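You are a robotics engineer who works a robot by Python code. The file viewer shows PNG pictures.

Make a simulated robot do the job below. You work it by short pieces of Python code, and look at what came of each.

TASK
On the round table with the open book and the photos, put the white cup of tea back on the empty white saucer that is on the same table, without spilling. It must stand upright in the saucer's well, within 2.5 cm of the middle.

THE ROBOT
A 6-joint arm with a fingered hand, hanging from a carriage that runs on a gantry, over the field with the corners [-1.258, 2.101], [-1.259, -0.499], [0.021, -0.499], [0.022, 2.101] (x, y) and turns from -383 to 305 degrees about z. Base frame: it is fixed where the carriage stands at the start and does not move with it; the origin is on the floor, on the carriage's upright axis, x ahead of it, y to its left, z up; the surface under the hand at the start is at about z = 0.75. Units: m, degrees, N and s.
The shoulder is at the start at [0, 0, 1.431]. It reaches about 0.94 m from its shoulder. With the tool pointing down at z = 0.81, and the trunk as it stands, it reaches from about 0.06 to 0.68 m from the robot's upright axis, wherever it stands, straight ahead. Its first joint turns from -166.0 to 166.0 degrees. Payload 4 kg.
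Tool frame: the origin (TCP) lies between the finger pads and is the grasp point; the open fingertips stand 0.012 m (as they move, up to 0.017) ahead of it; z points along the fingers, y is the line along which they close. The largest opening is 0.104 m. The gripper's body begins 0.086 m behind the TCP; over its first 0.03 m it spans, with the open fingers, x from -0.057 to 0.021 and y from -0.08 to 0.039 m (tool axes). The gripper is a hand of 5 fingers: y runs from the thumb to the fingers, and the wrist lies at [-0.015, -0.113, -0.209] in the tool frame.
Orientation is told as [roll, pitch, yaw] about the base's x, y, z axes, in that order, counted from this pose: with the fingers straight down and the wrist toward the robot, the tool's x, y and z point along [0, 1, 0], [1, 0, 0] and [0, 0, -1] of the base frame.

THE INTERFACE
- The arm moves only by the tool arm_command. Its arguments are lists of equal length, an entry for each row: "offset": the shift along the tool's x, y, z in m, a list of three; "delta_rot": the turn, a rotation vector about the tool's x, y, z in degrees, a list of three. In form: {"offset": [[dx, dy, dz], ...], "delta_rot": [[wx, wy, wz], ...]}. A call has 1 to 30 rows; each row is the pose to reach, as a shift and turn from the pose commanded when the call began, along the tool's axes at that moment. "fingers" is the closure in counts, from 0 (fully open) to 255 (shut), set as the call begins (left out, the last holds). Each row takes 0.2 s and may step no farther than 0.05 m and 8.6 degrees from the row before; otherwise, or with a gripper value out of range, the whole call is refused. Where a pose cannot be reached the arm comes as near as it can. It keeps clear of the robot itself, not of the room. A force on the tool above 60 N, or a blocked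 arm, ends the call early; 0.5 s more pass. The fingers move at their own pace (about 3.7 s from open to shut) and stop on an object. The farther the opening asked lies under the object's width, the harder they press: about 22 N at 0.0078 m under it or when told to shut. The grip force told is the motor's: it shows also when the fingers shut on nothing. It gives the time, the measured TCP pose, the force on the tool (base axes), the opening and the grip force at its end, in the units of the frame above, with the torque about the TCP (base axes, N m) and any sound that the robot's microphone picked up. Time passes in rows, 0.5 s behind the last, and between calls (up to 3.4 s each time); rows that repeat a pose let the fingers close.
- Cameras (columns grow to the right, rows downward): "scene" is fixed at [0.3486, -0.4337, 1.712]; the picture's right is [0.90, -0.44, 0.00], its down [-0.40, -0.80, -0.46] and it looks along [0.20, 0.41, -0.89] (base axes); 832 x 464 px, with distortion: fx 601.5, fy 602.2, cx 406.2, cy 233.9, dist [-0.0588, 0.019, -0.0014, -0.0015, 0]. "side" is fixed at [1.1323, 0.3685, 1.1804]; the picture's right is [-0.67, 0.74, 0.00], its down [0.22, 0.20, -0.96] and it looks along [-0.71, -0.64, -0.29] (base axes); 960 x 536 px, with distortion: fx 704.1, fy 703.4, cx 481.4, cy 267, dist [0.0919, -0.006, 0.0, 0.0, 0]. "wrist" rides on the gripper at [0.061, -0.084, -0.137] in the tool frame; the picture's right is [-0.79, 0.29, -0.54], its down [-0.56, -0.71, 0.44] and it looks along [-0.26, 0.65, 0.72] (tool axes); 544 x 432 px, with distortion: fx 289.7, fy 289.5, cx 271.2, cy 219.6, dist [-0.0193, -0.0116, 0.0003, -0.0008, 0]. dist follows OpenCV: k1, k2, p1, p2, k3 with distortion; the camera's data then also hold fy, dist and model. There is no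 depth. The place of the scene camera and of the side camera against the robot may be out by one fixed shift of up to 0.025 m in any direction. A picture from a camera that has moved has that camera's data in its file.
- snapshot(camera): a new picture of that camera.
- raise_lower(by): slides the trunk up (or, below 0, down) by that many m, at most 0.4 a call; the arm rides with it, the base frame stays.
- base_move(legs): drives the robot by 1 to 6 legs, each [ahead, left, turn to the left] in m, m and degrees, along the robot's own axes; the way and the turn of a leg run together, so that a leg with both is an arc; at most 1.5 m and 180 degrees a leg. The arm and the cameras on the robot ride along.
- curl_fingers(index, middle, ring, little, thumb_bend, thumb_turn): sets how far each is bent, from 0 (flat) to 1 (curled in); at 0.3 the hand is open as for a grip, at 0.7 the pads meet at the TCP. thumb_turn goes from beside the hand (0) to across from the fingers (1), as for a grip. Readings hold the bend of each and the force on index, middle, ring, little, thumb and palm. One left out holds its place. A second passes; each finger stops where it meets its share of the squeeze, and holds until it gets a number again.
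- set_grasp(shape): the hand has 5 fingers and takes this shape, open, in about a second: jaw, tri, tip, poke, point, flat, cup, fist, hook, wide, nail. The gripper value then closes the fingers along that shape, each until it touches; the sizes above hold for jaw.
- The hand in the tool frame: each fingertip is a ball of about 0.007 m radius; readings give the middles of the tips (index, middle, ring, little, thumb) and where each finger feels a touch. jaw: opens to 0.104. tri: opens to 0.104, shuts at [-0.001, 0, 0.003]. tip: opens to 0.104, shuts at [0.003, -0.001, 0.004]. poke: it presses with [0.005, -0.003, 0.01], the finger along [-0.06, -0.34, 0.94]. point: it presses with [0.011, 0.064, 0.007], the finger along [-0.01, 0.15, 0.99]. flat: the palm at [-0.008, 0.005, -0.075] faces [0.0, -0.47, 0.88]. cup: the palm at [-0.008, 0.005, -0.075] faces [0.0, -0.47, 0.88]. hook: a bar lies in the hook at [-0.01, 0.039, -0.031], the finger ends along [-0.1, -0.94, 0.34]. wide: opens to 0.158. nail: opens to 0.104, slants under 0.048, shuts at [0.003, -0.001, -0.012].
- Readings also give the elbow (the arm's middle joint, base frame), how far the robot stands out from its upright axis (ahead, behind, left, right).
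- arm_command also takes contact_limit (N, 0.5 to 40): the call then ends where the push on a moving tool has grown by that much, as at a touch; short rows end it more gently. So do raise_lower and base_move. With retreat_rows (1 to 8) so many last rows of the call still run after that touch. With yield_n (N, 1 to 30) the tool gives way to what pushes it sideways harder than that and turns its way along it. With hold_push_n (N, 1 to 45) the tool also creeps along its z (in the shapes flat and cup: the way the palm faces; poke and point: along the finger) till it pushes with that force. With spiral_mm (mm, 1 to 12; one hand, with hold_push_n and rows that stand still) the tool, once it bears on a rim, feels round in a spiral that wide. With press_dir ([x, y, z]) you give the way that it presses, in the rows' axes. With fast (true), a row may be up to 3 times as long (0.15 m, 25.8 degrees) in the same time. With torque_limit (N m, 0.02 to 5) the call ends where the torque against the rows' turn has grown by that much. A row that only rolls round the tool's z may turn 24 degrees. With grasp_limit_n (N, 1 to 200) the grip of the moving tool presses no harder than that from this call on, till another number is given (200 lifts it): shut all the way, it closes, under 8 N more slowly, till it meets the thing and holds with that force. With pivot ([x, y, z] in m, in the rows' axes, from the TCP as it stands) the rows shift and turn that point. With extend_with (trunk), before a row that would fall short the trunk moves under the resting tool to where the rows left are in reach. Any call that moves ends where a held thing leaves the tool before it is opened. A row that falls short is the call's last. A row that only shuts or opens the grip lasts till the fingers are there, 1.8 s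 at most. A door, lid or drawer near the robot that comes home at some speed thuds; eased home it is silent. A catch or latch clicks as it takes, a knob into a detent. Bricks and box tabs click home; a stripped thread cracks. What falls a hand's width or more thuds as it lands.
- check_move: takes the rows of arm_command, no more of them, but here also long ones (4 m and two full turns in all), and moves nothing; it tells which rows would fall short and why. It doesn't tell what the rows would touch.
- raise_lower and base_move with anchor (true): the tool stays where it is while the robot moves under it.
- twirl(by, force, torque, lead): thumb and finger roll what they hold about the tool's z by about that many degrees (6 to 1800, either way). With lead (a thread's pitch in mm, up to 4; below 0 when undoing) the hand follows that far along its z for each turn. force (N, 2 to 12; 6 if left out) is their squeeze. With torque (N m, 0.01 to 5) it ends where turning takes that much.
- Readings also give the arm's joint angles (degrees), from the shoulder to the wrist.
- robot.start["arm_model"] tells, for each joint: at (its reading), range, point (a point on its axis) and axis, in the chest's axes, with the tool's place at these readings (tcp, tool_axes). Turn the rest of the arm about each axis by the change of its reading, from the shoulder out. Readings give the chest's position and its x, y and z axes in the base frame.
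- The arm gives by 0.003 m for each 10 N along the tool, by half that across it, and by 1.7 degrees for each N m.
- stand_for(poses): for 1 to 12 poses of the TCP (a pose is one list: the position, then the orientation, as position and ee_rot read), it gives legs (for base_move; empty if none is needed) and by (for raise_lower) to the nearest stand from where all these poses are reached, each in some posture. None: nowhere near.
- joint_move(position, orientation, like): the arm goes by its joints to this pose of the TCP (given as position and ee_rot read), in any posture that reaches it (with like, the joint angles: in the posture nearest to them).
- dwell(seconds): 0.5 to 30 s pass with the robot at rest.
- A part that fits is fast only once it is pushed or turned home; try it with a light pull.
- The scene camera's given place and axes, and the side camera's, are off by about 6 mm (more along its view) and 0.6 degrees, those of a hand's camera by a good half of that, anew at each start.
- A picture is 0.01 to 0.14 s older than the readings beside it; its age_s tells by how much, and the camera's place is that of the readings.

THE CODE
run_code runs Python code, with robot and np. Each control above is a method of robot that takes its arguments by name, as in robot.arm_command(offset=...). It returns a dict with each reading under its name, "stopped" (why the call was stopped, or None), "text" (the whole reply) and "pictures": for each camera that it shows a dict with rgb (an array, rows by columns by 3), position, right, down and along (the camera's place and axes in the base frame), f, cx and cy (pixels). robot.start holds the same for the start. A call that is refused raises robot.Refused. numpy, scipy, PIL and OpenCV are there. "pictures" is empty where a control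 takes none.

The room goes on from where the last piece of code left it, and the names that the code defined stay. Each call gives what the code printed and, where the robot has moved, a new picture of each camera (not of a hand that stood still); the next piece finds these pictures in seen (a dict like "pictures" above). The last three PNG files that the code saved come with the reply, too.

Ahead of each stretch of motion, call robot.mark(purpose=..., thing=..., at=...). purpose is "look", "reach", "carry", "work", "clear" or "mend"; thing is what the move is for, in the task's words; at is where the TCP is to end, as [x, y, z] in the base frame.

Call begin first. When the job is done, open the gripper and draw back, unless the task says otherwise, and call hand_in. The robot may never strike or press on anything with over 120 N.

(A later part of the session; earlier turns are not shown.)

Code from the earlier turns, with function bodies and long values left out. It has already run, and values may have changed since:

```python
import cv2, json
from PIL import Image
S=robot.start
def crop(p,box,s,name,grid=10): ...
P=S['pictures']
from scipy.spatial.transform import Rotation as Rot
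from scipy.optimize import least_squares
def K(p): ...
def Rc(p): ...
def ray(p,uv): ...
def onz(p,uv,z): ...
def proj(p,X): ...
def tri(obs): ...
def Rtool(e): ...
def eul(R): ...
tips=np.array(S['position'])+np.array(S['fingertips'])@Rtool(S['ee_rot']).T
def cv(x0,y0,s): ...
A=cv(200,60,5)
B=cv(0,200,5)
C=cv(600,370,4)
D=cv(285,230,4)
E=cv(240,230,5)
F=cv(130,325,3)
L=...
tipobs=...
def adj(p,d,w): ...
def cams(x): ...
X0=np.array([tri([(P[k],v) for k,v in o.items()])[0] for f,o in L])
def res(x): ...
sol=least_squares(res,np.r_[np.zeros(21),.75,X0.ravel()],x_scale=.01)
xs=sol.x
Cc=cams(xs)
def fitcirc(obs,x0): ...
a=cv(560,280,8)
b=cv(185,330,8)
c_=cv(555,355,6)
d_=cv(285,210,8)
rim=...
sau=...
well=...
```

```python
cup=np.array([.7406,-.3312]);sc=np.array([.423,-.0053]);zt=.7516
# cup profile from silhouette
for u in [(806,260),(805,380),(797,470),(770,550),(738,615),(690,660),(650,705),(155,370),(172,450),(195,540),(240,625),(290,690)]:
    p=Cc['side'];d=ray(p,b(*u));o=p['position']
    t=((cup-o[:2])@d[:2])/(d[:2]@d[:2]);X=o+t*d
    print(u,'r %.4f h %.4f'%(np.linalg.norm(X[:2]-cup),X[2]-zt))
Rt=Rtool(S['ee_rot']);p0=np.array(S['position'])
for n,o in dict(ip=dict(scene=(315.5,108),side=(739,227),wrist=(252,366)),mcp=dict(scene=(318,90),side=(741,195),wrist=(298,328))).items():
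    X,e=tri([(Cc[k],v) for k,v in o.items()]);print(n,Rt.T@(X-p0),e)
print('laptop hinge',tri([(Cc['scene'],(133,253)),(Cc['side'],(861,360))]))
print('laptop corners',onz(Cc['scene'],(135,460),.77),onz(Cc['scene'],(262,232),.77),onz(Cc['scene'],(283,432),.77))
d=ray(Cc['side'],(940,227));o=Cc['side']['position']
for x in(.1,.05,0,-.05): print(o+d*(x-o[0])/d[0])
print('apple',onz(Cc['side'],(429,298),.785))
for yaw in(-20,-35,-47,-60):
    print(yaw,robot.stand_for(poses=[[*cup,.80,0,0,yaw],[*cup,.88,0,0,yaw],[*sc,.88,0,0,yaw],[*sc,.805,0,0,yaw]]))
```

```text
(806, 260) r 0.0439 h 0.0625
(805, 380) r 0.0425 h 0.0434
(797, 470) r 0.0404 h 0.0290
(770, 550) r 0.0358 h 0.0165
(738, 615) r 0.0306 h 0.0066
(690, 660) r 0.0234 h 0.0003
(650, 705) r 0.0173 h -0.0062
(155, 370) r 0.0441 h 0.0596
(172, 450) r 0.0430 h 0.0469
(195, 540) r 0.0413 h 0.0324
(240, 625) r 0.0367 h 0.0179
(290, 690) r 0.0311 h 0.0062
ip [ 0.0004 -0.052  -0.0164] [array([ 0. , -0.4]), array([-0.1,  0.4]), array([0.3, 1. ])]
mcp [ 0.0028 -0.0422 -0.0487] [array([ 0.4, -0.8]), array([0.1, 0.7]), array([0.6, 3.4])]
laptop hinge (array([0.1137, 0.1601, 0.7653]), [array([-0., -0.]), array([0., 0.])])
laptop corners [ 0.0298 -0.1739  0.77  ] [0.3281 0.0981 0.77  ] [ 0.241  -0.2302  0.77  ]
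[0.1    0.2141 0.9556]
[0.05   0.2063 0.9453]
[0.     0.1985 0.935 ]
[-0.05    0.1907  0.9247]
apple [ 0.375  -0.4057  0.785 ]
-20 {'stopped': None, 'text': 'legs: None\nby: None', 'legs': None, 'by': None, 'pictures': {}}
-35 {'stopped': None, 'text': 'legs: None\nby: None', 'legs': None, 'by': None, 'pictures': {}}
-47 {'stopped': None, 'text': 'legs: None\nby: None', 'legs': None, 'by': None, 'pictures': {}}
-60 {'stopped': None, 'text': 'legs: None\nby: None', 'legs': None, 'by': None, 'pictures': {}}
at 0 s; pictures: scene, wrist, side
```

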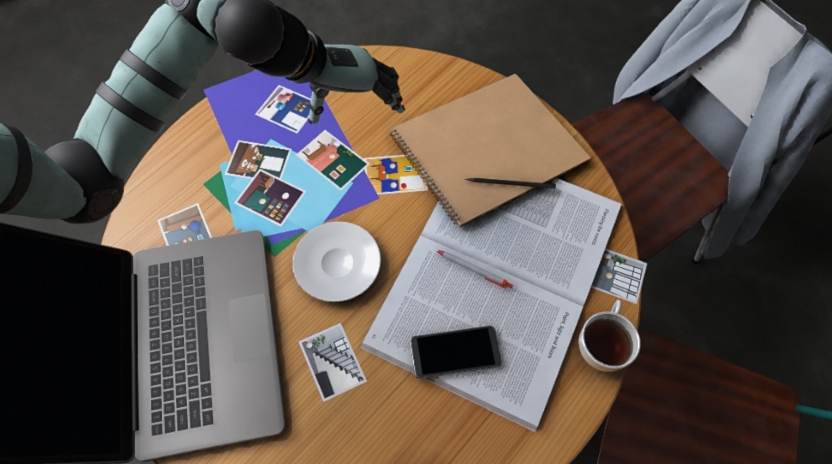

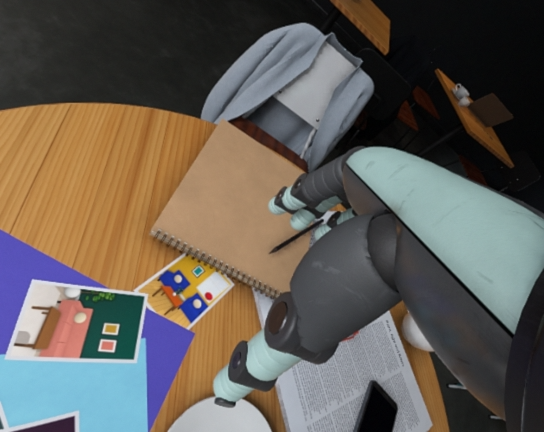

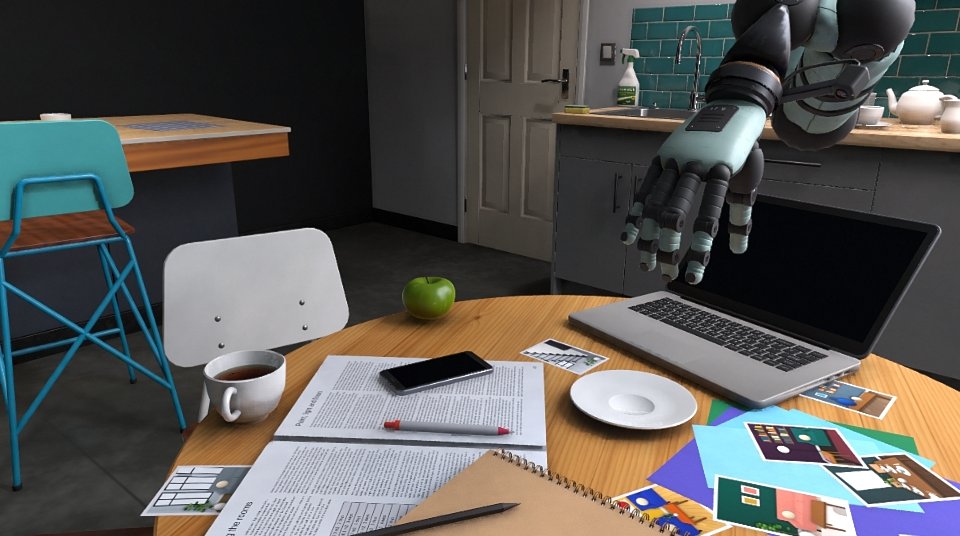

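```python
M=S['arm_model'];q0=np.array(M['at']);ax=np.array(M['axis']);pt=np.array(M['point']);rng=np.array(M['range'])
J=[0,1,3,4,5,6]
def rotm(a,t):
    a=a/np.linalg.norm(a);Kx=np.array([[0,-a[2],a[1]],[a[2],0,-a[0]],[-a[1],a[0],0]]);return np.eye(3)+np.sin(t)*Kx+(1-np.cos(t))*Kx@Kx
def fk(q6):
    R=np.eye(3);t=np.zeros(3);pts=[]
    for j,qq in zip(J,q6):
        pts.append(R@pt[j]+t)
        Rj=rotm(ax[j],np.radians(qq-q0[j]));t=t+R@(pt[j]-Rj@pt[j]);R=R@Rj
    return R@np.array(M['tcp'])+t,R@np.array(M['tool_axes']).T,np.array(pts)
def ik(p,R,ch,qi=None,head=0):
    H=Rot.from_euler('z',head,degrees=True).as_matrix()
    pl=H.T@(np.array(p)-ch);Rl=H.T@R
    def r(q):
        a,Ra,_=fk(q);return np.r_[(a-pl)*1000,Rot.from_matrix(Ra@Rl.T).as_rotvec()*300]
    qi=q0[J] if qi is None else qi
    s=least_squares(r,np.clip(qi,rng[J,0]+.01,rng[J,1]-.01),bounds=(rng[J,0],rng[J,1]),max_nfev=60)
    return s.x,np.linalg.norm(s.fun),fk(s.x)[2]@H.T+ch
print(fk([0,0,0,0,0,0]));print(fk([0,0,90,0,0,0]))
np.set_printoptions(precision=3,suppress=True,linewidth=170)
for by in(0,-.15,-.33,-.48):
  for h in(1.43,1.33,1.23,1.13):
    for yaw in(0,-25,-47):
        q,e,pts=ik([*cup,.80],Rtool([0,0,yaw]),np.array([.02,by,h]))
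        print(by,h,yaw,np.round(q),round(e,1),pts[2])
```

```text
(array([-0.0351,  0.0149, -0.9354]), array([[ 0.    ,  0.7988, -0.6016],
       [ 1.    , -0.0001, -0.    ],
       [-0.0001, -0.6016, -0.7988]]), array([[ 0.    ,  0.    ,  0.1028],
       [ 0.    ,  0.    ,  0.    ],
       [ 0.0375, -0.0001, -0.3759],
       [ 0.    , -0.0001, -0.6219],
       [ 0.0001, -0.0001, -0.7   ],
       [ 0.0001, -0.0001, -0.77  ]]))
(array([ 0.597 ,  0.0149, -0.4485]), array([[ 0.0001,  0.6016,  0.7988],
       [ 1.    , -0.0001, -0.0001],
       [-0.    ,  0.7988, -0.6016]]), array([[ 0.    ,  0.    ,  0.1028],
       [ 0.    ,  0.    ,  0.    ],
       [ 0.0375, -0.0001, -0.3759],
       [ 0.2835, -0.0001, -0.4134],
       [ 0.3616, -0.0001, -0.4134],
       [ 0.4316, -0.0001, -0.4133]]))
0 1.43 0 [ 30.  52.  12. -14. -23. -18.] 104.4 [ 0.296 -0.159  1.227]
0 1.43 -25 [ 26.  51.  12.   0. -21.  -0.] 89.8 [ 0.305 -0.137  1.223]
0 1.43 -47 [ 21.  51.  12.  14. -23.  15.] 94.1 [ 0.315 -0.116  1.225]
0 1.33 0 [ 31.  59.  12. -18. -31. -15.] 60.8 [ 0.313 -0.175  1.168]
0 1.33 -25 [ 26.  58.  12.  -0. -30.  -0.] 43.3 [ 0.325 -0.148  1.164]
0 1.33 -47 [ 21.  58.  12.  16. -31.  12.] 48.6 [ 0.338 -0.121  1.165]
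0 1.23 0 [ 32.  67.  11. -23. -40. -11.] 29.5 [ 0.327 -0.19   1.117]
0 1.23 -25 [ 26.  66.  12.  -1. -41.  -0.] 9.3 [ 0.343 -0.157  1.112]
0 1.23 -47 [ 20.  67.  11.  20. -40.   8.] 15.9 [ 0.358 -0.124  1.115]
0 1.13 0 [ 33.  76.   9. -28. -48.  -5.] 11.4 [ 0.335 -0.201  1.074]
0 1.13 -25 [ 26.  64.  35.  -1. -62.   0.] 0.0 [ 0.338 -0.155  0.997]
0 1.13 -47 [ 19.  70.  21.  29. -54.  -1.] 0.0 [ 0.367 -0.12   1.039]
-0.15 1.43 0 [ 18.  50.  12. -10. -23. -11.] 57.1 [ 0.316 -0.249  1.217]
-0.15 1.43 -25 [ 13.  50.  12.   7. -22.   7.] 50.3 [ 0.323 -0.219  1.216]
-0.15 1.43 -47 [  8.  50.  12.  22. -25.  22.] 63.3 [ 0.33  -0.194  1.219]
-0.15 1.33 0 [ 19.  58.  12. -13. -32.  -8.] 10.7 [ 0.338 -0.262  1.16 ]
-0.15 1.33 -25 [ 12.  57.  12.   9. -33.   5.] 2.5 [ 0.349 -0.222  1.159]
-0.15 1.33 -47 [  7.  58.  11.  27. -34.  18.] 18.7 [ 0.357 -0.191  1.164]
-0.15 1.23 0 [ 21.  51.  42. -23. -57.   2.] 0.0 [ 0.317 -0.262  1.025]
-0.15 1.23 -25 [ 12.  48.  49.  16. -60.  -3.] 0.0 [ 0.319 -0.211  1.007]
-0.15 1.23 -47 [  5.  57.  31.  40. -52.   2.] 0.0 [ 0.354 -0.18   1.056]
-0.15 1.13 0 [ 22.  56.  52. -39. -69.  19.] 0.0 [ 0.328 -0.276  0.951]
-0.15 1.13 -25 [ 10.  53.  58.  32. -72. -18.] 0.0 [ 0.337 -0.205  0.933]
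-0.15 1.13 -47 [  4.  62.  40.  58. -61. -17.] 0.0 [ 0.368 -0.173  0.985]
-0.33 1.43 0 [  1.  49.  12.  -1. -22.  -1.] 32.9 [ 0.328 -0.338  1.212]
-0.33 1.43 -25 [ -5.  49.  12.  18. -24.  17.] 39.7 [ 0.329 -0.304  1.214]
-0.33 1.43 -47 [ -9.  51.  11.  31. -29.  32.] 62.5 [ 0.33  -0.281  1.22 ]
-0.33 1.33 0 [  2.  45.  38.  -1. -45.  -0.] 0.0 [ 0.311 -0.339  1.089]
-0.33 1.33 -25 [ -6.  49.  28.  25. -42.   9.] 0.0 [ 0.328 -0.297  1.114]
-0.33 1.33 -47 [-10.  59.   9.  38. -37.  26.] 20.7 [ 0.355 -0.269  1.167]
-0.33 1.23 0 [  2.  43.  59.  -3. -65.   1.] 0.0 [ 0.302 -0.339  0.979]
-0.33 1.23 -25 [ -8.  47.  51.  40. -60.  -9.] 0.0 [ 0.319 -0.289  1.003]
-0.33 1.23 -47 [-12.  60.  23.  53. -50.   8.] 0.0 [ 0.358 -0.258  1.077]
-0.33 1.13 0 [  3.  47.  69.  -8. -79.   6.] 0.0 [ 0.32  -0.343  0.901]
-0.33 1.13 -25 [-10.  55.  55.  61. -67. -31.] 0.0 [ 0.345 -0.275  0.946]
-0.33 1.13 -47 [-13.  65.  33.  71. -56. -13.] 0.0 [ 0.368 -0.249  1.008]
-0.48 1.43 0 [-13.  49.  12.   8. -23.   7.] 44.8 [ 0.322 -0.409  1.214]
-0.48 1.43 -25 [-19.  50.  11.  24. -26.  25.] 61.7 [ 0.317 -0.38   1.219]
-0.48 1.43 -47 [-22.  52.  10.  35. -32.  40.] 89.0 [ 0.317 -0.363  1.227]
-0.48 1.33 0 [-14.  52.  23.  11. -39.   4.] 0.0 [ 0.33  -0.404  1.127]
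-0.48 1.33 -25 [-20.  58.  10.  30. -35.  20.] 17.7 [ 0.339 -0.365  1.164]
-0.48 1.33 -47 [-23.  60.   8.  42. -39.  33.] 49.9 [ 0.337 -0.346  1.174]
-0.48 1.23 0 [-15.  47.  52.  18. -61.  -4.] 0.0 [ 0.309 -0.404  0.999]
-0.48 1.23 -25 [-22.  57.  31.  45. -52.   2.] 0.0 [ 0.332 -0.356  1.057]
-0.48 1.23 -47 [-24.  69.   4.  50. -44.  25.] 24.2 [ 0.353 -0.331  1.132]
-0.48 1.13 0 [-17.  52.  60.  36. -73. -22.] 0.0 [ 0.326 -0.388  0.928]
-0.48 1.13 -25 [-23.  62.  39.  62. -60. -17.] 0.0 [ 0.343 -0.344  0.989]
-0.48 1.13 -47 [-25.  79.   2.  59. -49.  16.] 11.7 [ 0.361 -0.322  1.093]
at 0 s; pictures: none, as the robot has not moved
```

```python
nrm=np.array([.776,-.19,.6]);hinge=np.array([.114,.16,.765])
for by,h in[(-.2,1.29),(-.22,1.30),(-.25,1.30)]:
    ch=np.array([.015,by,h]);print(ch)
    for p,yaw in[([*cup,.87],-22),([*cup,.805],-22),([*(cup+sc)/2,.87],-5),([*sc,.87],0),([*sc,.87],15),([*sc,.87],25),([*sc,.81],0),([*sc,.81],15),([*sc,.81],25)]:
        q,e,pts=ik(p,Rtool([0,0,yaw]),ch,qi=np.array([0,40,60,0,-60,0.]))
        print('  ',np.array(p),yaw,np.round(q),round(e,1),pts[2],round((pts[2]-hinge)@nrm,3))
print(robot.stand_for(poses=[[*cup,.805,0,0,-22]])['text'])
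print(robot.stand_for(poses=[[*cup,.87,0,0,-10]])['text'])
print(robot.stand_for(poses=[[*sc,.81,0,0,10]])['text'])
```

```text
[ 0.015 -0.2    1.29 ]
   [ 0.741 -0.331  0.87 ] -22 [  7.  47.  53.  19. -62.  -5.] 0.0 [ 0.314 -0.237  1.062] 0.409
   [ 0.741 -0.331  0.805] -22 [  8.  48.  40.  14. -51.   1.] 0.0 [ 0.315 -0.241  1.064] 0.412
   [ 0.582 -0.168  0.87 ] -5 [-13.  26.  96.  71. -79. -56.] 0.0 [ 0.207 -0.157  0.967] 0.254
   [ 0.423 -0.005  0.87 ] 0 [ -19.   10.  121.  -66. -103.   81.] 0.0 [ 0.111 -0.166  0.926] 0.157
   [ 0.423 -0.005  0.87 ] 15 [-17.   5. 123. -43. -92.  45.] 0.0 [ 0.085 -0.178  0.919] 0.134
   [ 0.423 -0.005  0.87 ] 25 [-25.   3. 124.   8. -90.  -8.] 0.0 [ 0.066 -0.176  0.917] 0.118
   [ 0.423 -0.005  0.81 ] 0 [-44.   8. 110.  84. -66. -47.] 12.9 [ 0.08  -0.138  0.923] 0.125
   [ 0.423 -0.005  0.81 ] 15 [-39.   5. 114.  69. -75. -49.] 0.0 [ 0.071 -0.155  0.919] 0.119
   [ 0.423 -0.005  0.81 ] 25 [-19.  -1. 116. -18. -78.  13.] 0.0 [ 0.046 -0.189  0.914] 0.103
[ 0.015 -0.22   1.3  ]
   [ 0.741 -0.331  0.87 ] -22 [  5.  47.  52.  21. -61.  -5.] 0.0 [ 0.313 -0.246  1.069] 0.414
   [ 0.741 -0.331  0.805] -22 [  6.  47.  39.  15. -49.   2.] 0.0 [ 0.315 -0.25   1.073] 0.419
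   [ 0.582 -0.168  0.87 ] -5 [-15.  24.  95.  66. -77. -49.] 0.0 [ 0.198 -0.171  0.973] 0.253
   [ 0.423 -0.005  0.87 ] 0 [ -22.   12.  117.  -74. -104.   91.] 0.0 [ 0.122 -0.177  0.94 ] 0.175
   [ 0.423 -0.005  0.87 ] 15 [-18.   9. 119. -61. -92.  64.] 0.0 [ 0.104 -0.191  0.934] 0.16
   [ 0.423 -0.005  0.87 ] 25 [-24.   3. 121.  -8. -87.   7.] 0.0 [ 0.069 -0.196  0.927] 0.13
   [ 0.423 -0.005  0.81 ] 0 [-46.  10. 106.  84. -64. -44.] 8.0 [ 0.084 -0.148  0.936] 0.138
   [ 0.423 -0.005  0.81 ] 15 [-41.   5. 111.  63. -73. -41.] 0.0 [ 0.069 -0.173  0.929] 0.127
   [ 0.423 -0.005  0.81 ] 25 [-28.  -0. 114.   7. -77.  -5.] 0.0 [ 0.046 -0.203  0.924] 0.112
[ 0.015 -0.25   1.3  ]
   [ 0.741 -0.331  0.87 ] -22 [  2.  46.  53.  26. -61.  -6.] 0.0 [ 0.313 -0.259  1.067] 0.415
   [ 0.741 -0.331  0.805] -22 [  3.  47.  40.  18. -50.   2.] 0.0 [ 0.313 -0.264  1.069] 0.418
   [ 0.582 -0.168  0.87 ] -5 [-19.  26.  94.  70. -75. -50.] 0.0 [ 0.202 -0.186  0.978] 0.262
   [ 0.423 -0.005  0.87 ] 0 [ -26.   15.  113.  -77. -106.   98.] 0.0 [ 0.135 -0.191  0.947] 0.192
   [ 0.423 -0.005  0.87 ] 15 [-22.  13. 115. -72. -94.  77.] 0.0 [ 0.126 -0.206  0.942] 0.185
   [ 0.423 -0.005  0.87 ] 25 [-23.   7. 118. -38. -88.  36.] 0.0 [ 0.094 -0.217  0.932] 0.156
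   [ 0.423 -0.005  0.81 ] 0 [-49.  12. 102.  84. -63. -41.] 9.5 [ 0.091 -0.162  0.941] 0.148
   [ 0.423 -0.005  0.81 ] 15 [-45.   8. 107.  68. -71. -42.] 0.0 [ 0.08  -0.185  0.933] 0.14
   [ 0.423 -0.005  0.81 ] 25 [-36.   3. 111.  29. -76. -19.] 0.0 [ 0.061 -0.216  0.926] 0.127
legs: [[0.0179, -0.2249, 0.0]]
by: -0.3
legs: [[0.0179, -0.2249, 0.0]]
by: -0.3
legs: []
by: 0.0
at 0 s; pictures: scene, wrist, side
```

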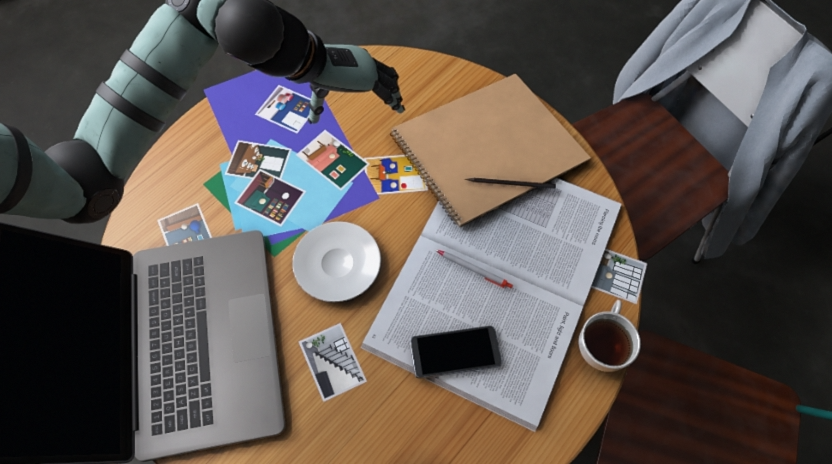

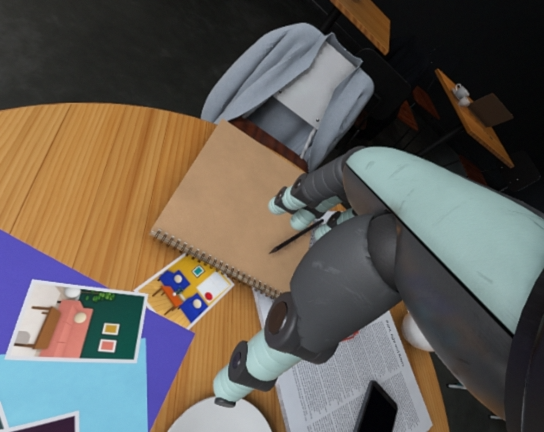

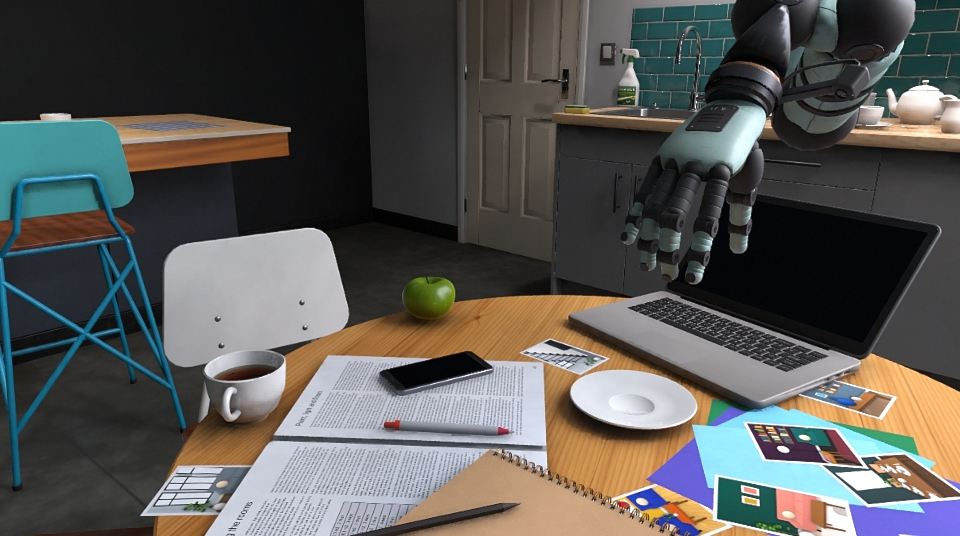

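```python
YAW=-20
Rg=Rtool([0,0,YAW])
G=np.array([*cup,.807])+Rg@np.array([.005,0,0])
def mj(n): 
    t=np.arange(1,n+1)/n;return 10*t**3-15*t**4+6*t**5
def rows(pa,Ra,poses):
    return dict(offset=[(Ra.T@(np.array(p)-pa)).tolist() for p,R in poses],delta_rot=[Rot.from_matrix(Ra.T@R).as_rotvec(degrees=True).tolist() for p,R in poses])
def line(pa,Ra,pb,Rb,ss):
    w=Rot.from_matrix(Ra.T@Rb).as_rotvec()
    return [(pa+(np.array(pb)-pa)*s,Ra@Rot.from_rotvec(w*s).as_matrix()) for s in ss]
def pose(r): return np.array(r['position']),Rtool(r['ee_rot'])
robot.mark(purpose='reach',thing='white cup of tea',at=G.tolist())
r=robot.set_grasp(shape='wide')
r=robot.base_move(legs=[[.014,-.247,0]]);print(r['text'])
pa,Ra=pose(r)
path=line(pa,Ra,[G[0],G[1],1.005],Rg,mj(13))
print(robot.check_move(**rows(pa,Ra,path))['text'])
q=np.array(r['joint angles'])[J]
for p,R in path:
    q,e,pts=ik(p,R,np.array(r['chest position']),q);print(p,np.round(q),round(e,1))
```

```text
time_s: 2.9
position: [0.5346, -0.128, 0.9901]
ee_rot: [0.1, 0.1, 0.2]
force: [-0.6, -0.4, -0.4]
ft_torque: [0.0, -0.01, -0.02]
gripper_width: 0.1571
grasp_force: 0.0
shape: wide
bend: [0.12, 0.14, 0.1, 0.0, 0.0, 0.96]
finger forces: [0.0, 0.0, 0.0, 0.0, 0.0, 0.0]
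fingertips: [[0.0134, 0.0855, -0.0175], [-0.0104, 0.086, -0.0159], [-0.0348, 0.0867, -0.0198], [-0.0601, 0.0787, -0.0388], [0.0, -0.0853, -0.0143]]
joint angles: [-24.6, 21.3, 0.0, 100.4, 79.8, -75.3, -59.3]
elbow: [0.1682, -0.1742, 1.0939]
trunk travel left (down, up): [-0.381, 0.217]
robot x, y, heading: [0.0179, -0.2436, 0.2]
stands out: [0.62, 0.094, 0.226, 0.094]
chest position: [0.0143, -0.2474, 1.4311]
chest axes: [[1.0, 0.004, 0.0], [-0.004, 1.0, -0.0001], [0.0, 0.0001, 1.0]]
every row is in reach
fingertips at the last pose, as now bent (base frame): [[0.827, -0.342, 1.022], [0.82, -0.365, 1.021], [0.812, -0.388, 1.025], [0.795, -0.409, 1.044], [0.663, -0.297, 1.019]]
[ 0.535 -0.129  0.99 ] [-25.  21. 100.  79. -75. -59.] 0.0
[ 0.541 -0.134  0.991] [-24.  22. 100.  78. -75. -57.] 0.0
[ 0.552 -0.145  0.991] [-22.  22.  98.  73. -76. -54.] 0.0
[ 0.571 -0.162  0.993] [-19.  23.  96.  66. -76. -48.] 0.0
[ 0.595 -0.186  0.994] [-15.  25.  92.  57. -75. -40.] 0.0
[ 0.624 -0.213  0.996] [-11.  27.  87.  48. -74. -31.] 0.0
[ 0.653 -0.242  0.999] [ -7.  31.  81.  39. -73. -23.] 0.0
[ 0.682 -0.269  1.001] [ -4.  35.  74.  33. -70. -17.] 0.0
[ 0.706 -0.292  1.002] [ -1.  39.  67.  28. -68. -12.] 0.0
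[ 0.725 -0.31   1.004] [  1.  42.  60.  25. -65.  -9.] 0.0
[ 0.736 -0.321  1.005] [  2.  45.  56.  24. -63.  -7.] 0.0
[ 0.741 -0.326  1.005] [  2.  46.  53.  23. -62.  -6.] 0.0
[ 0.742 -0.327  1.005] [  2.  46.  53.  23. -62.  -6.] 0.0
at 3 s; pictures: scene, wrist, side
```

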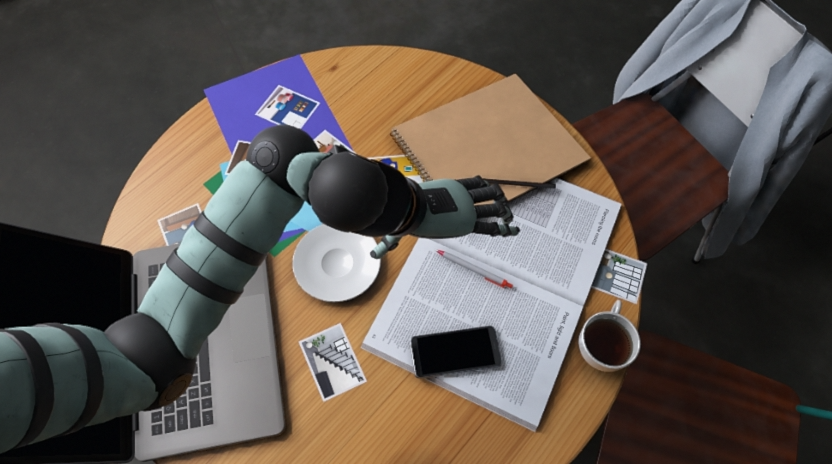

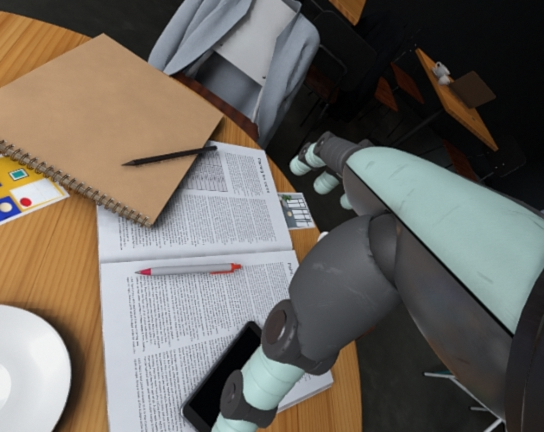

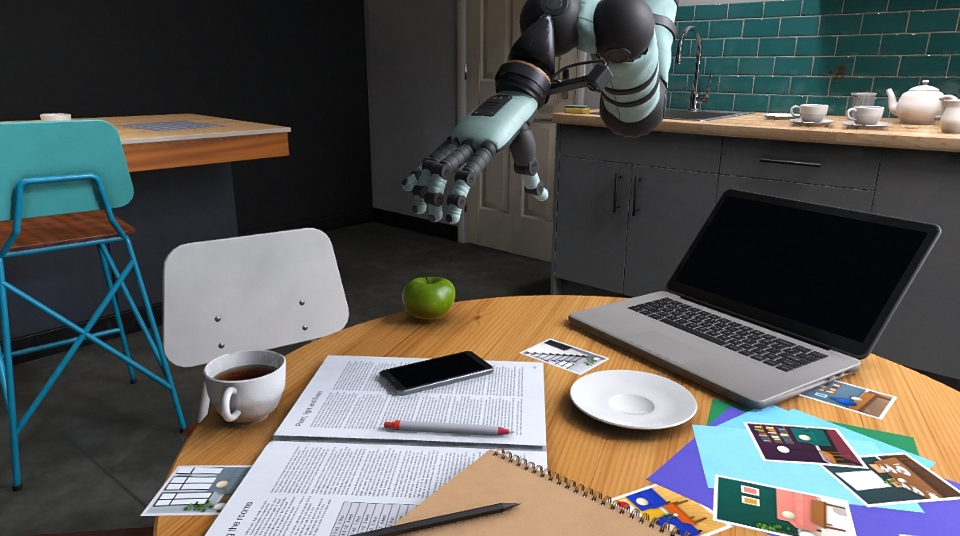

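```python
seen1=seen;r1=r
r=robot.arm_command(**rows(pa,Ra,path),fingers=60);print(r['stopped'],r['position'],r['ee_rot'],r['chest position'])
r2=r
if not r['stopped']:
    r=robot.raise_lower(by=-.15);print(r['text'])
```

```text
None [0.7426, -0.3255, 1.006] [-0.2, -0.3, -19.8] [0.0154, -0.2486, 1.4314]
time_s: 9.0
position: [0.7427, -0.3254, 0.8559]
ee_rot: [-0.2, -0.3, -19.8]
force: [-0.1, 0.6, 0.1]
ft_torque: [0.02, 0.03, -0.02]
gripper_width: 0.1224
grasp_force: 0.2
shape: wide
bend: [0.26, 0.26, 0.25, 0.19, 0.0, 0.97]
finger forces: [0.0, 0.0, 0.0, 0.0, 0.0, 0.0]
fingertips: [[0.0118, 0.0666, -0.0019], [-0.0103, 0.0684, -0.0005], [-0.0326, 0.0667, -0.0046], [-0.0573, 0.0626, -0.0242], [-0.0003, -0.0676, -0.003]]
joint angles: [2.2, 46.3, 0.0, 53.3, 23.6, -61.7, -6.7]
elbow: [0.3099, -0.2568, 1.0484]
trunk travel left (down, up): [-0.231, 0.367]
robot x, y, heading: [0.0177, -0.2481, 0.0]
stands out: [0.805, 0.094, 0.094, 0.165]
chest position: [0.0142, -0.2483, 1.2807]
chest axes: [[1.0, 0.004, 0.0], [-0.004, 1.0, 0.0], [0.0, 0.0, 1.0]]
at 9 s; pictures: scene, wrist, side
```

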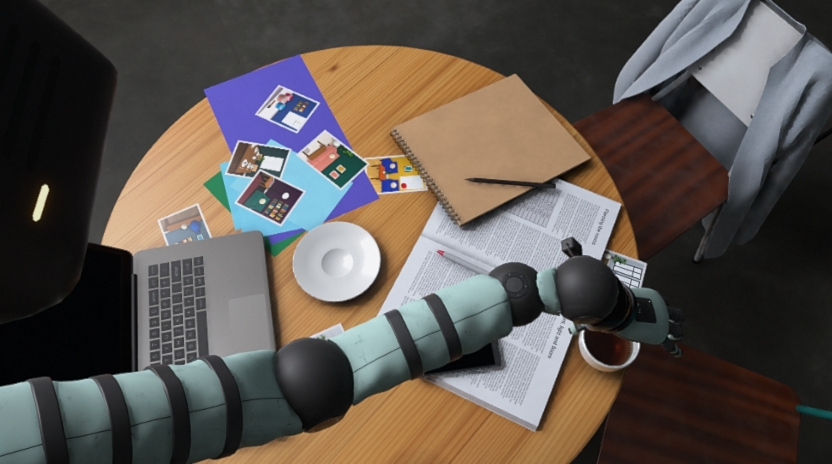

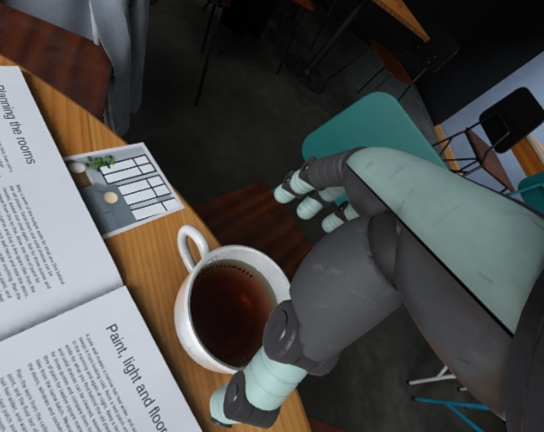

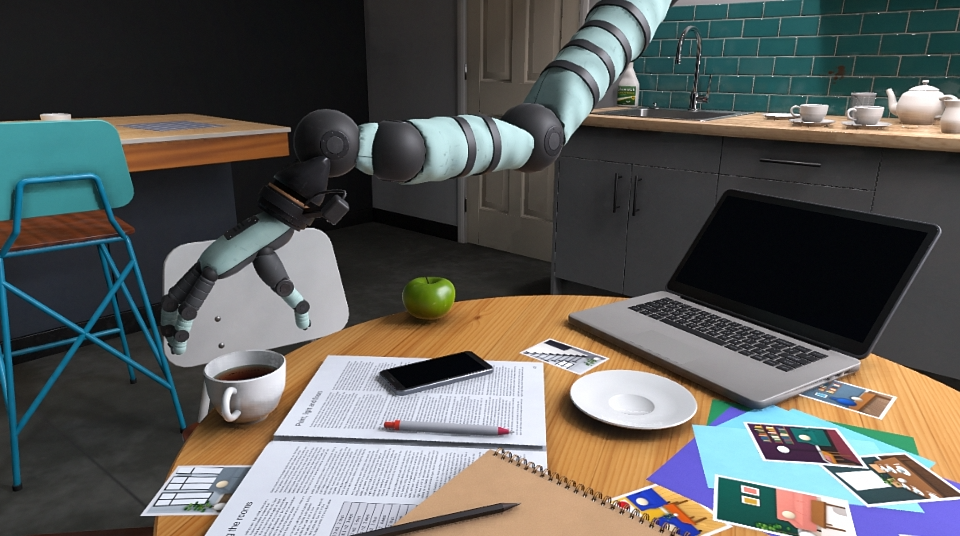

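```python
def cal(pics,r):
    o={}
    for k,p in pics.items():
        if k=='wrist':
            dR=Rtool(r['ee_rot'])@Rtool(S['ee_rot']).T
            o[k]=adj(p,dR@xs[15:18],dR@xs[18:21])
        else: o[k]=dict(Cc[k],rgb=p['rgb'])
    return o
def circ(c,z,rad,n=36):
    t=np.linspace(0,2*np.pi,n,endpoint=False);return np.c_[c[0]+rad*np.cos(t),c[1]+rad*np.sin(t),np.full(n,z)]
def over(p,box,s,name,pts):
    crop(p,box,s,name,20);im=np.array(Image.open(name))
    for u,v in proj(p,pts): cv2.circle(im,(int((u-box[0]+.5)*s),int((v-box[1]+.5)*s)),2,(255,0,0),-1)
    Image.fromarray(im).save(name)
def tipsw(r):
    p,R=pose(r);return p+np.array(r['fingertips'])@R.T
c3=cal(seen,r);r3=r;seen3=seen
pts=np.vstack([circ(cup,.8167,.0449),tipsw(r)])
over(c3['wrist'],(150,150,380,432),4,'a.png',pts)
over(c3['side'],(145,220,345,435),5,'b.png',pts)
over(c3['scene'],(550,280,700,390),6,'c.png',pts)
```

```text
at 9 s; pictures: a.png, b.png, c.png
```

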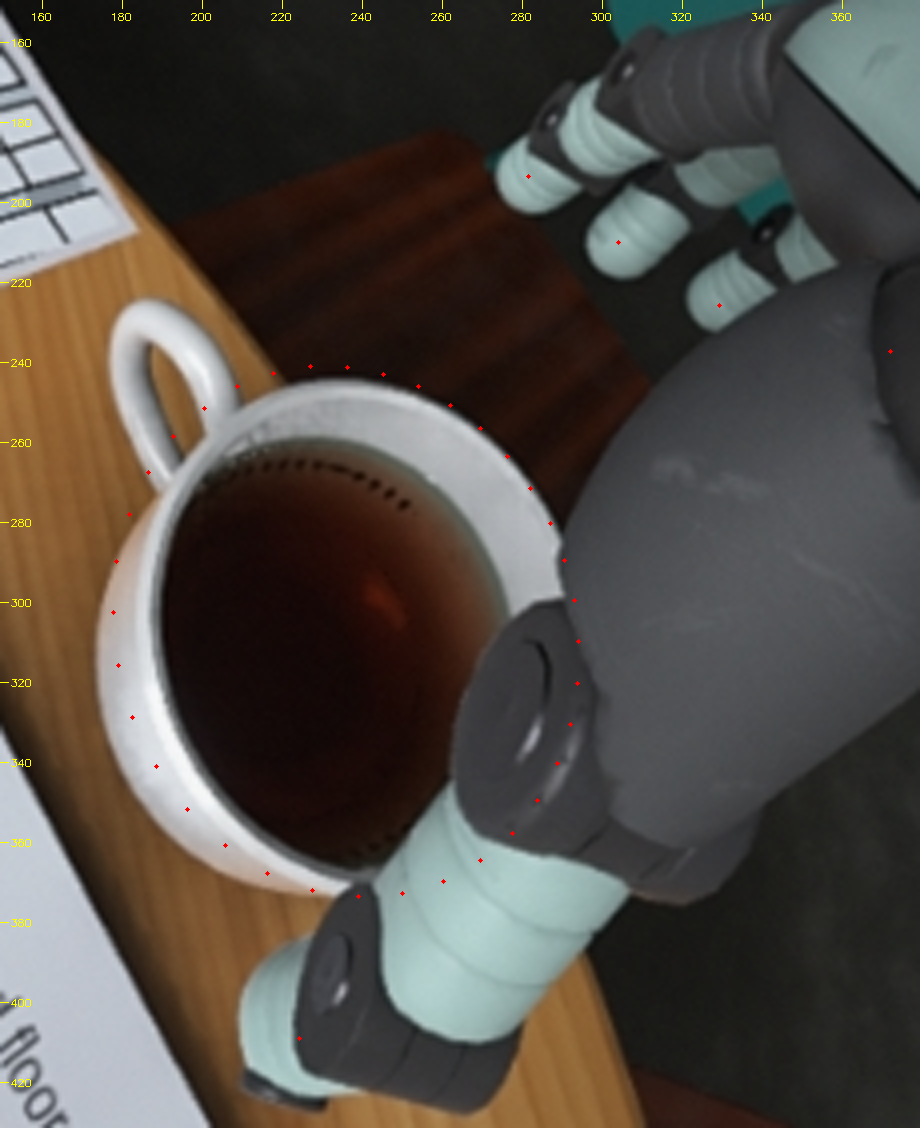

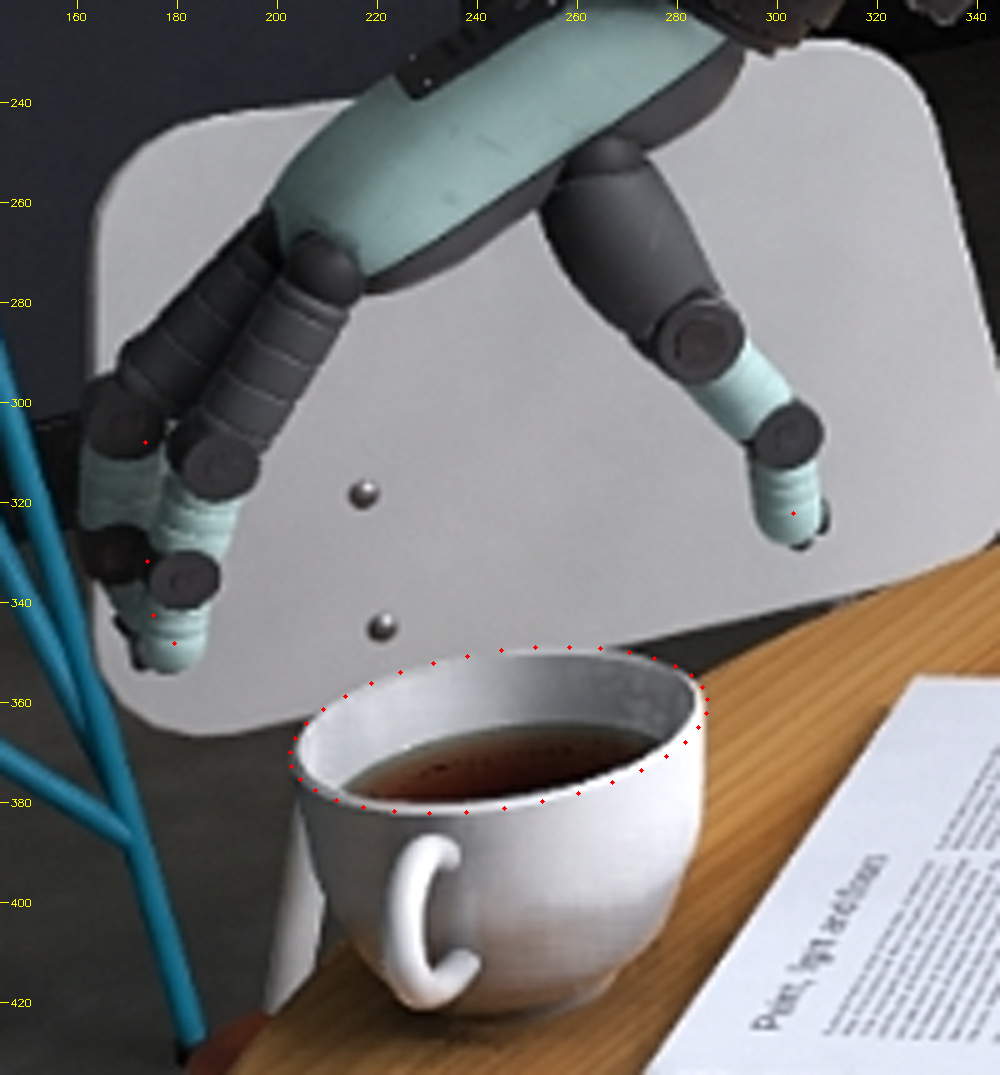

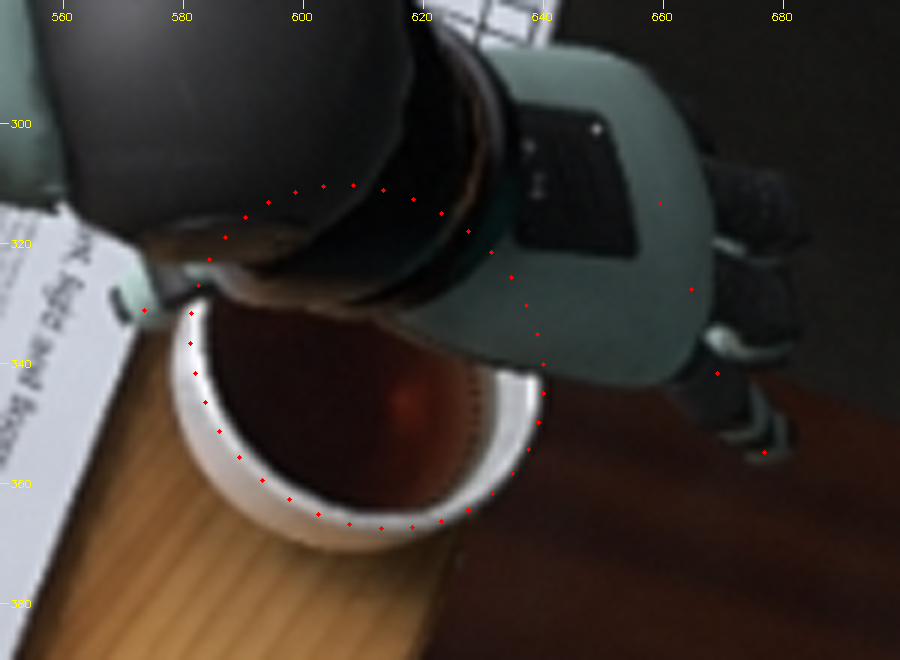

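```python
W=cv(150,150,4)
rimw=[W(*u) for u in[(345,379),(450,412),(530,490),(240,404),(172,482),(143,610),(165,740),(230,835),(320,886)]]
print('wrist only at z .8167',least_squares(lambda x:[np.linalg.norm(onz(c3['wrist'],u,.8167)[:2]-x[:2])-x[2] for u in rimw],[*cup,.045]).x)
crop(seen3['wrist'],(0,120,220,330),5,'a.png',20)
for i in(15,16,17): print(proj(c3['wrist'],xs[22:].reshape(-1,3)[i]))
Sd=cv(145,220,5);Sn=cv(550,280,6)
t3=tipsw(r3)
tip3=[('side',0,Sd(172,643)),('side',4,Sd(789,514)),('scene',4,Sn(143,306)),('scene',3,Sn(765,441)),('wrist',0,W(533,177)),('wrist',1,W(622,243)),('wrist',2,W(718,300))]
dR3=Rtool(r3['ee_rot'])@Rtool(S['ee_rot']).T
rimo=[('scene' if p is Cc['scene'] else 'side',u) for p,u in rim]+[('w3',u) for u in rimw]
def res2(y):
    x=y[:-10];cr=y[-10:-6];e=y[-6:]
    c=cams(x);c['w3']=adj(seen3['wrist'],dR3@x[15:18]+e[:3],dR3@x[18:21]+e[3:])
    rr=[res(x),e[:3]/.0007,e[3:]/.002]
    for k,i,v in tip3: rr.append((proj(c['w3' if k=='wrist' else k],t3[i]+e[:3])[0]-v)/(2 if k=='wrist' else 1))
    X=x[22:].reshape(-1,3)
    for i,v in[(16,W(139,232)),(17,(111,197)),(15,(143.5,142))]: rr.append((proj(c['w3'],X[i])[0]-v)/.8)
    rr.append([(np.linalg.norm(onz(c[k],u,cr[2])[:2]-cr[:2])-cr[3])/.0008 for k,u in rimo])
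    return np.concatenate(rr)
s2=least_squares(res2,np.r_[xs,*cup,.8167,.045,np.zeros(6)],x_scale=.01)
np.set_printoptions(precision=4)
print(s2.cost,s2.x[-10:],s2.x[:21].reshape(-1,3),s2.x[21]);print(s2.fun[-45:])
C2=cams(s2.x)
sw=lambda o:[(C2['scene'] if p is Cc['scene'] else C2['side'],u) for p,u in o]
print(fitcirc(sw(sau),[.42,0,.77,.075]),fitcirc(sw(well),[.42,0,.76,.03]))
```

```text
wrist only at z .8167 [ 0.74  -0.334  0.044]
[[138.264 138.231]]
[[181.143 204.745]]
[[105.636 193.944]]
28.453281836074893 [ 0.7395 -0.3337  0.8153  0.0447  0.0002  0.0003  0.0002  0.001  -0.      0.0011] [[-0.0063  0.0016 -0.0125]
 [ 0.0004 -0.0014 -0.0012]
 [-0.0072  0.0035  0.0022]
 [-0.0011  0.0016 -0.0002]
 [ 0.0051  0.0033 -0.0068]
 [-0.0008  0.0018  0.0043]
 [-0.0034 -0.0002 -0.0063]] 0.7499353699462363
[ 0.3313  0.0511  0.649  -0.3218  0.207  -1.1823 -0.6057 -0.5098 -0.155   0.0164 -0.1333 -0.1066  0.3815  0.5328  0.3302 -0.0939 -0.3427  0.1378 -0.8351 -0.0759 -0.4863
 -0.0598  0.5669  0.7845  1.5829 -1.1636  0.1588  0.5909 -0.7574 -0.2591 -0.4307  1.1271  1.4913 -0.3255  1.0536  0.8879 -0.0819 -0.7606 -1.4389  0.7875 -0.3638 -1.4944
 -0.5887 -0.2144 -0.6061]
(array([ 0.4212, -0.0047,  0.7664,  0.0753]), np.float64(0.001599451117642564)) (array([ 0.4215, -0.0052,  0.7563,  0.0272]), np.float64(0.0007090950682089002))
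at 9 s; pictures: a.png
```

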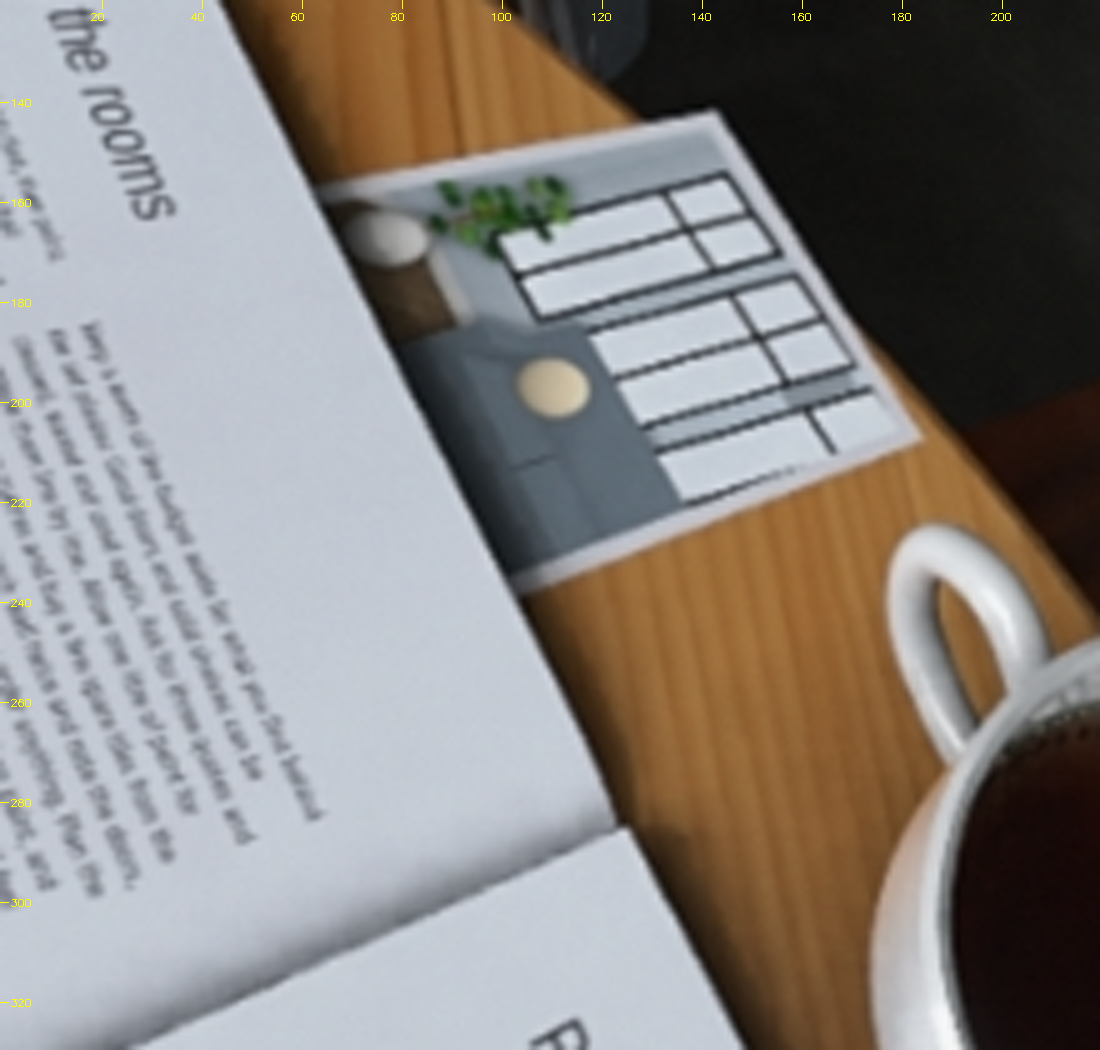

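```python
xs=s2.x[:-10];Cc=cams(xs)
cup=np.array([.7395,-.3337]);zr=.8153;sc=np.array([.4214,-.005]);zt=.750
G=np.array([*cup,.804])+Rg@np.array([.005,0,0])
pa,Ra=pose(r)
path=line(pa,Ra,G,Rg,mj(7))
ck=robot.check_move(**rows(pa,Ra,path));print(ck['text'])
assert 'every row is in reach' in ck['text']
robot.mark(purpose='reach',thing='white cup of tea',at=G.tolist())
r=robot.arm_command(**rows(pa,Ra,path));print(r['text'])
pb,Rb=pose(r)
if not r['stopped'] and np.linalg.norm(pb-G)<.003 and max(r['finger forces'])<.5:
    r=robot.arm_command(offset=[[0,0,0]]*7,delta_rot=[[0,0,0]]*7,fingers=142,grasp_limit_n=14);print(r['text'])
```

```text
every row is in reach
fingertips at the last pose, as now bent (base frame): [[0.808, -0.341, 0.805], [0.802, -0.362, 0.804], [0.793, -0.382, 0.808], [0.781, -0.404, 0.827], [0.677, -0.305, 0.807]]
time_s: 10.7
position: [0.7413, -0.328, 0.8046]
ee_rot: [0.3, 0.2, -20.0]
force: [-0.1, -0.5, 0.1]
ft_torque: [-0.01, 0.05, 0.0]
gripper_width: 0.1224
grasp_force: 0.2
shape: wide
bend: [0.26, 0.26, 0.25, 0.19, 0.0, 0.97]
finger forces: [0.0, 0.1, 0.0, 0.0, 0.0, 0.1]
fingertips: [[0.0118, 0.0666, -0.0019], [-0.0103, 0.0684, -0.0005], [-0.0326, 0.0667, -0.0046], [-0.0573, 0.0626, -0.0242], [-0.0003, -0.0676, -0.003]]
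joint angles: [3.5, 45.9, 0.0, 45.0, 16.5, -54.1, 0.1]
elbow: [0.3103, -0.2668, 1.0477]
joints allow a turn about the tool's z of: [20.0, -40.0]
trunk travel left (down, up): [-0.231, 0.367]
robot x, y, heading: [0.0176, -0.2481, 0.0]
stands out: [0.803, 0.094, 0.094, 0.168]
chest position: [0.0144, -0.2482, 1.2807]
chest axes: [[1.0, 0.004, 0.0001], [-0.004, 1.0, 0.0], [-0.0001, 0.0, 1.0]]
time_s: 13.5
position: [0.7408, -0.328, 0.8042]
ee_rot: [0.3, 0.2, -19.9]
force: [0.0, 0.4, 0.4]
mean force: [0.04, 0.15, -0.11]
ft_torque: [-0.01, -0.03, -0.01]
gripper_width: 0.0805
grasp_force: 14.1
shape: wide
bend: [0.41, 0.39, 0.44, 0.45, 0.38, 0.99]
finger forces: [8.5, 4.2, 2.1, 0.0, 14.8, 0.0]
fingertips: [[0.0103, 0.0437, 0.004], [-0.0096, 0.0464, 0.0036], [-0.0298, 0.0423, 0.0006], [-0.0521, 0.0403, -0.0123], [-0.0001, -0.0483, 0.0029]]
touch: [[0.0079, 0.0404, 0.0035], [-0.01, 0.0419, 0.0027], [-0.0265, 0.0373, 0.0], -, [0.0005, -0.0431, -0.0081]]
joint angles: [3.5, 45.8, 0.0, 45.2, 16.5, -54.1, 0.1]
elbow: [0.3101, -0.267, 1.0451]
joints allow a turn about the tool's z of: [20.0, -40.0]
trunk travel left (down, up): [-0.231, 0.367]
robot x, y, heading: [0.0176, -0.2481, 0.0]
stands out: [0.794, 0.094, 0.094, 0.155]
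chest position: [0.0142, -0.2483, 1.2807]
chest axes: [[1.0, 0.004, 0.0], [-0.004, 1.0, 0.0], [0.0, 0.0, 1.0]]
at 14 s; pictures: scene, wrist, side
```

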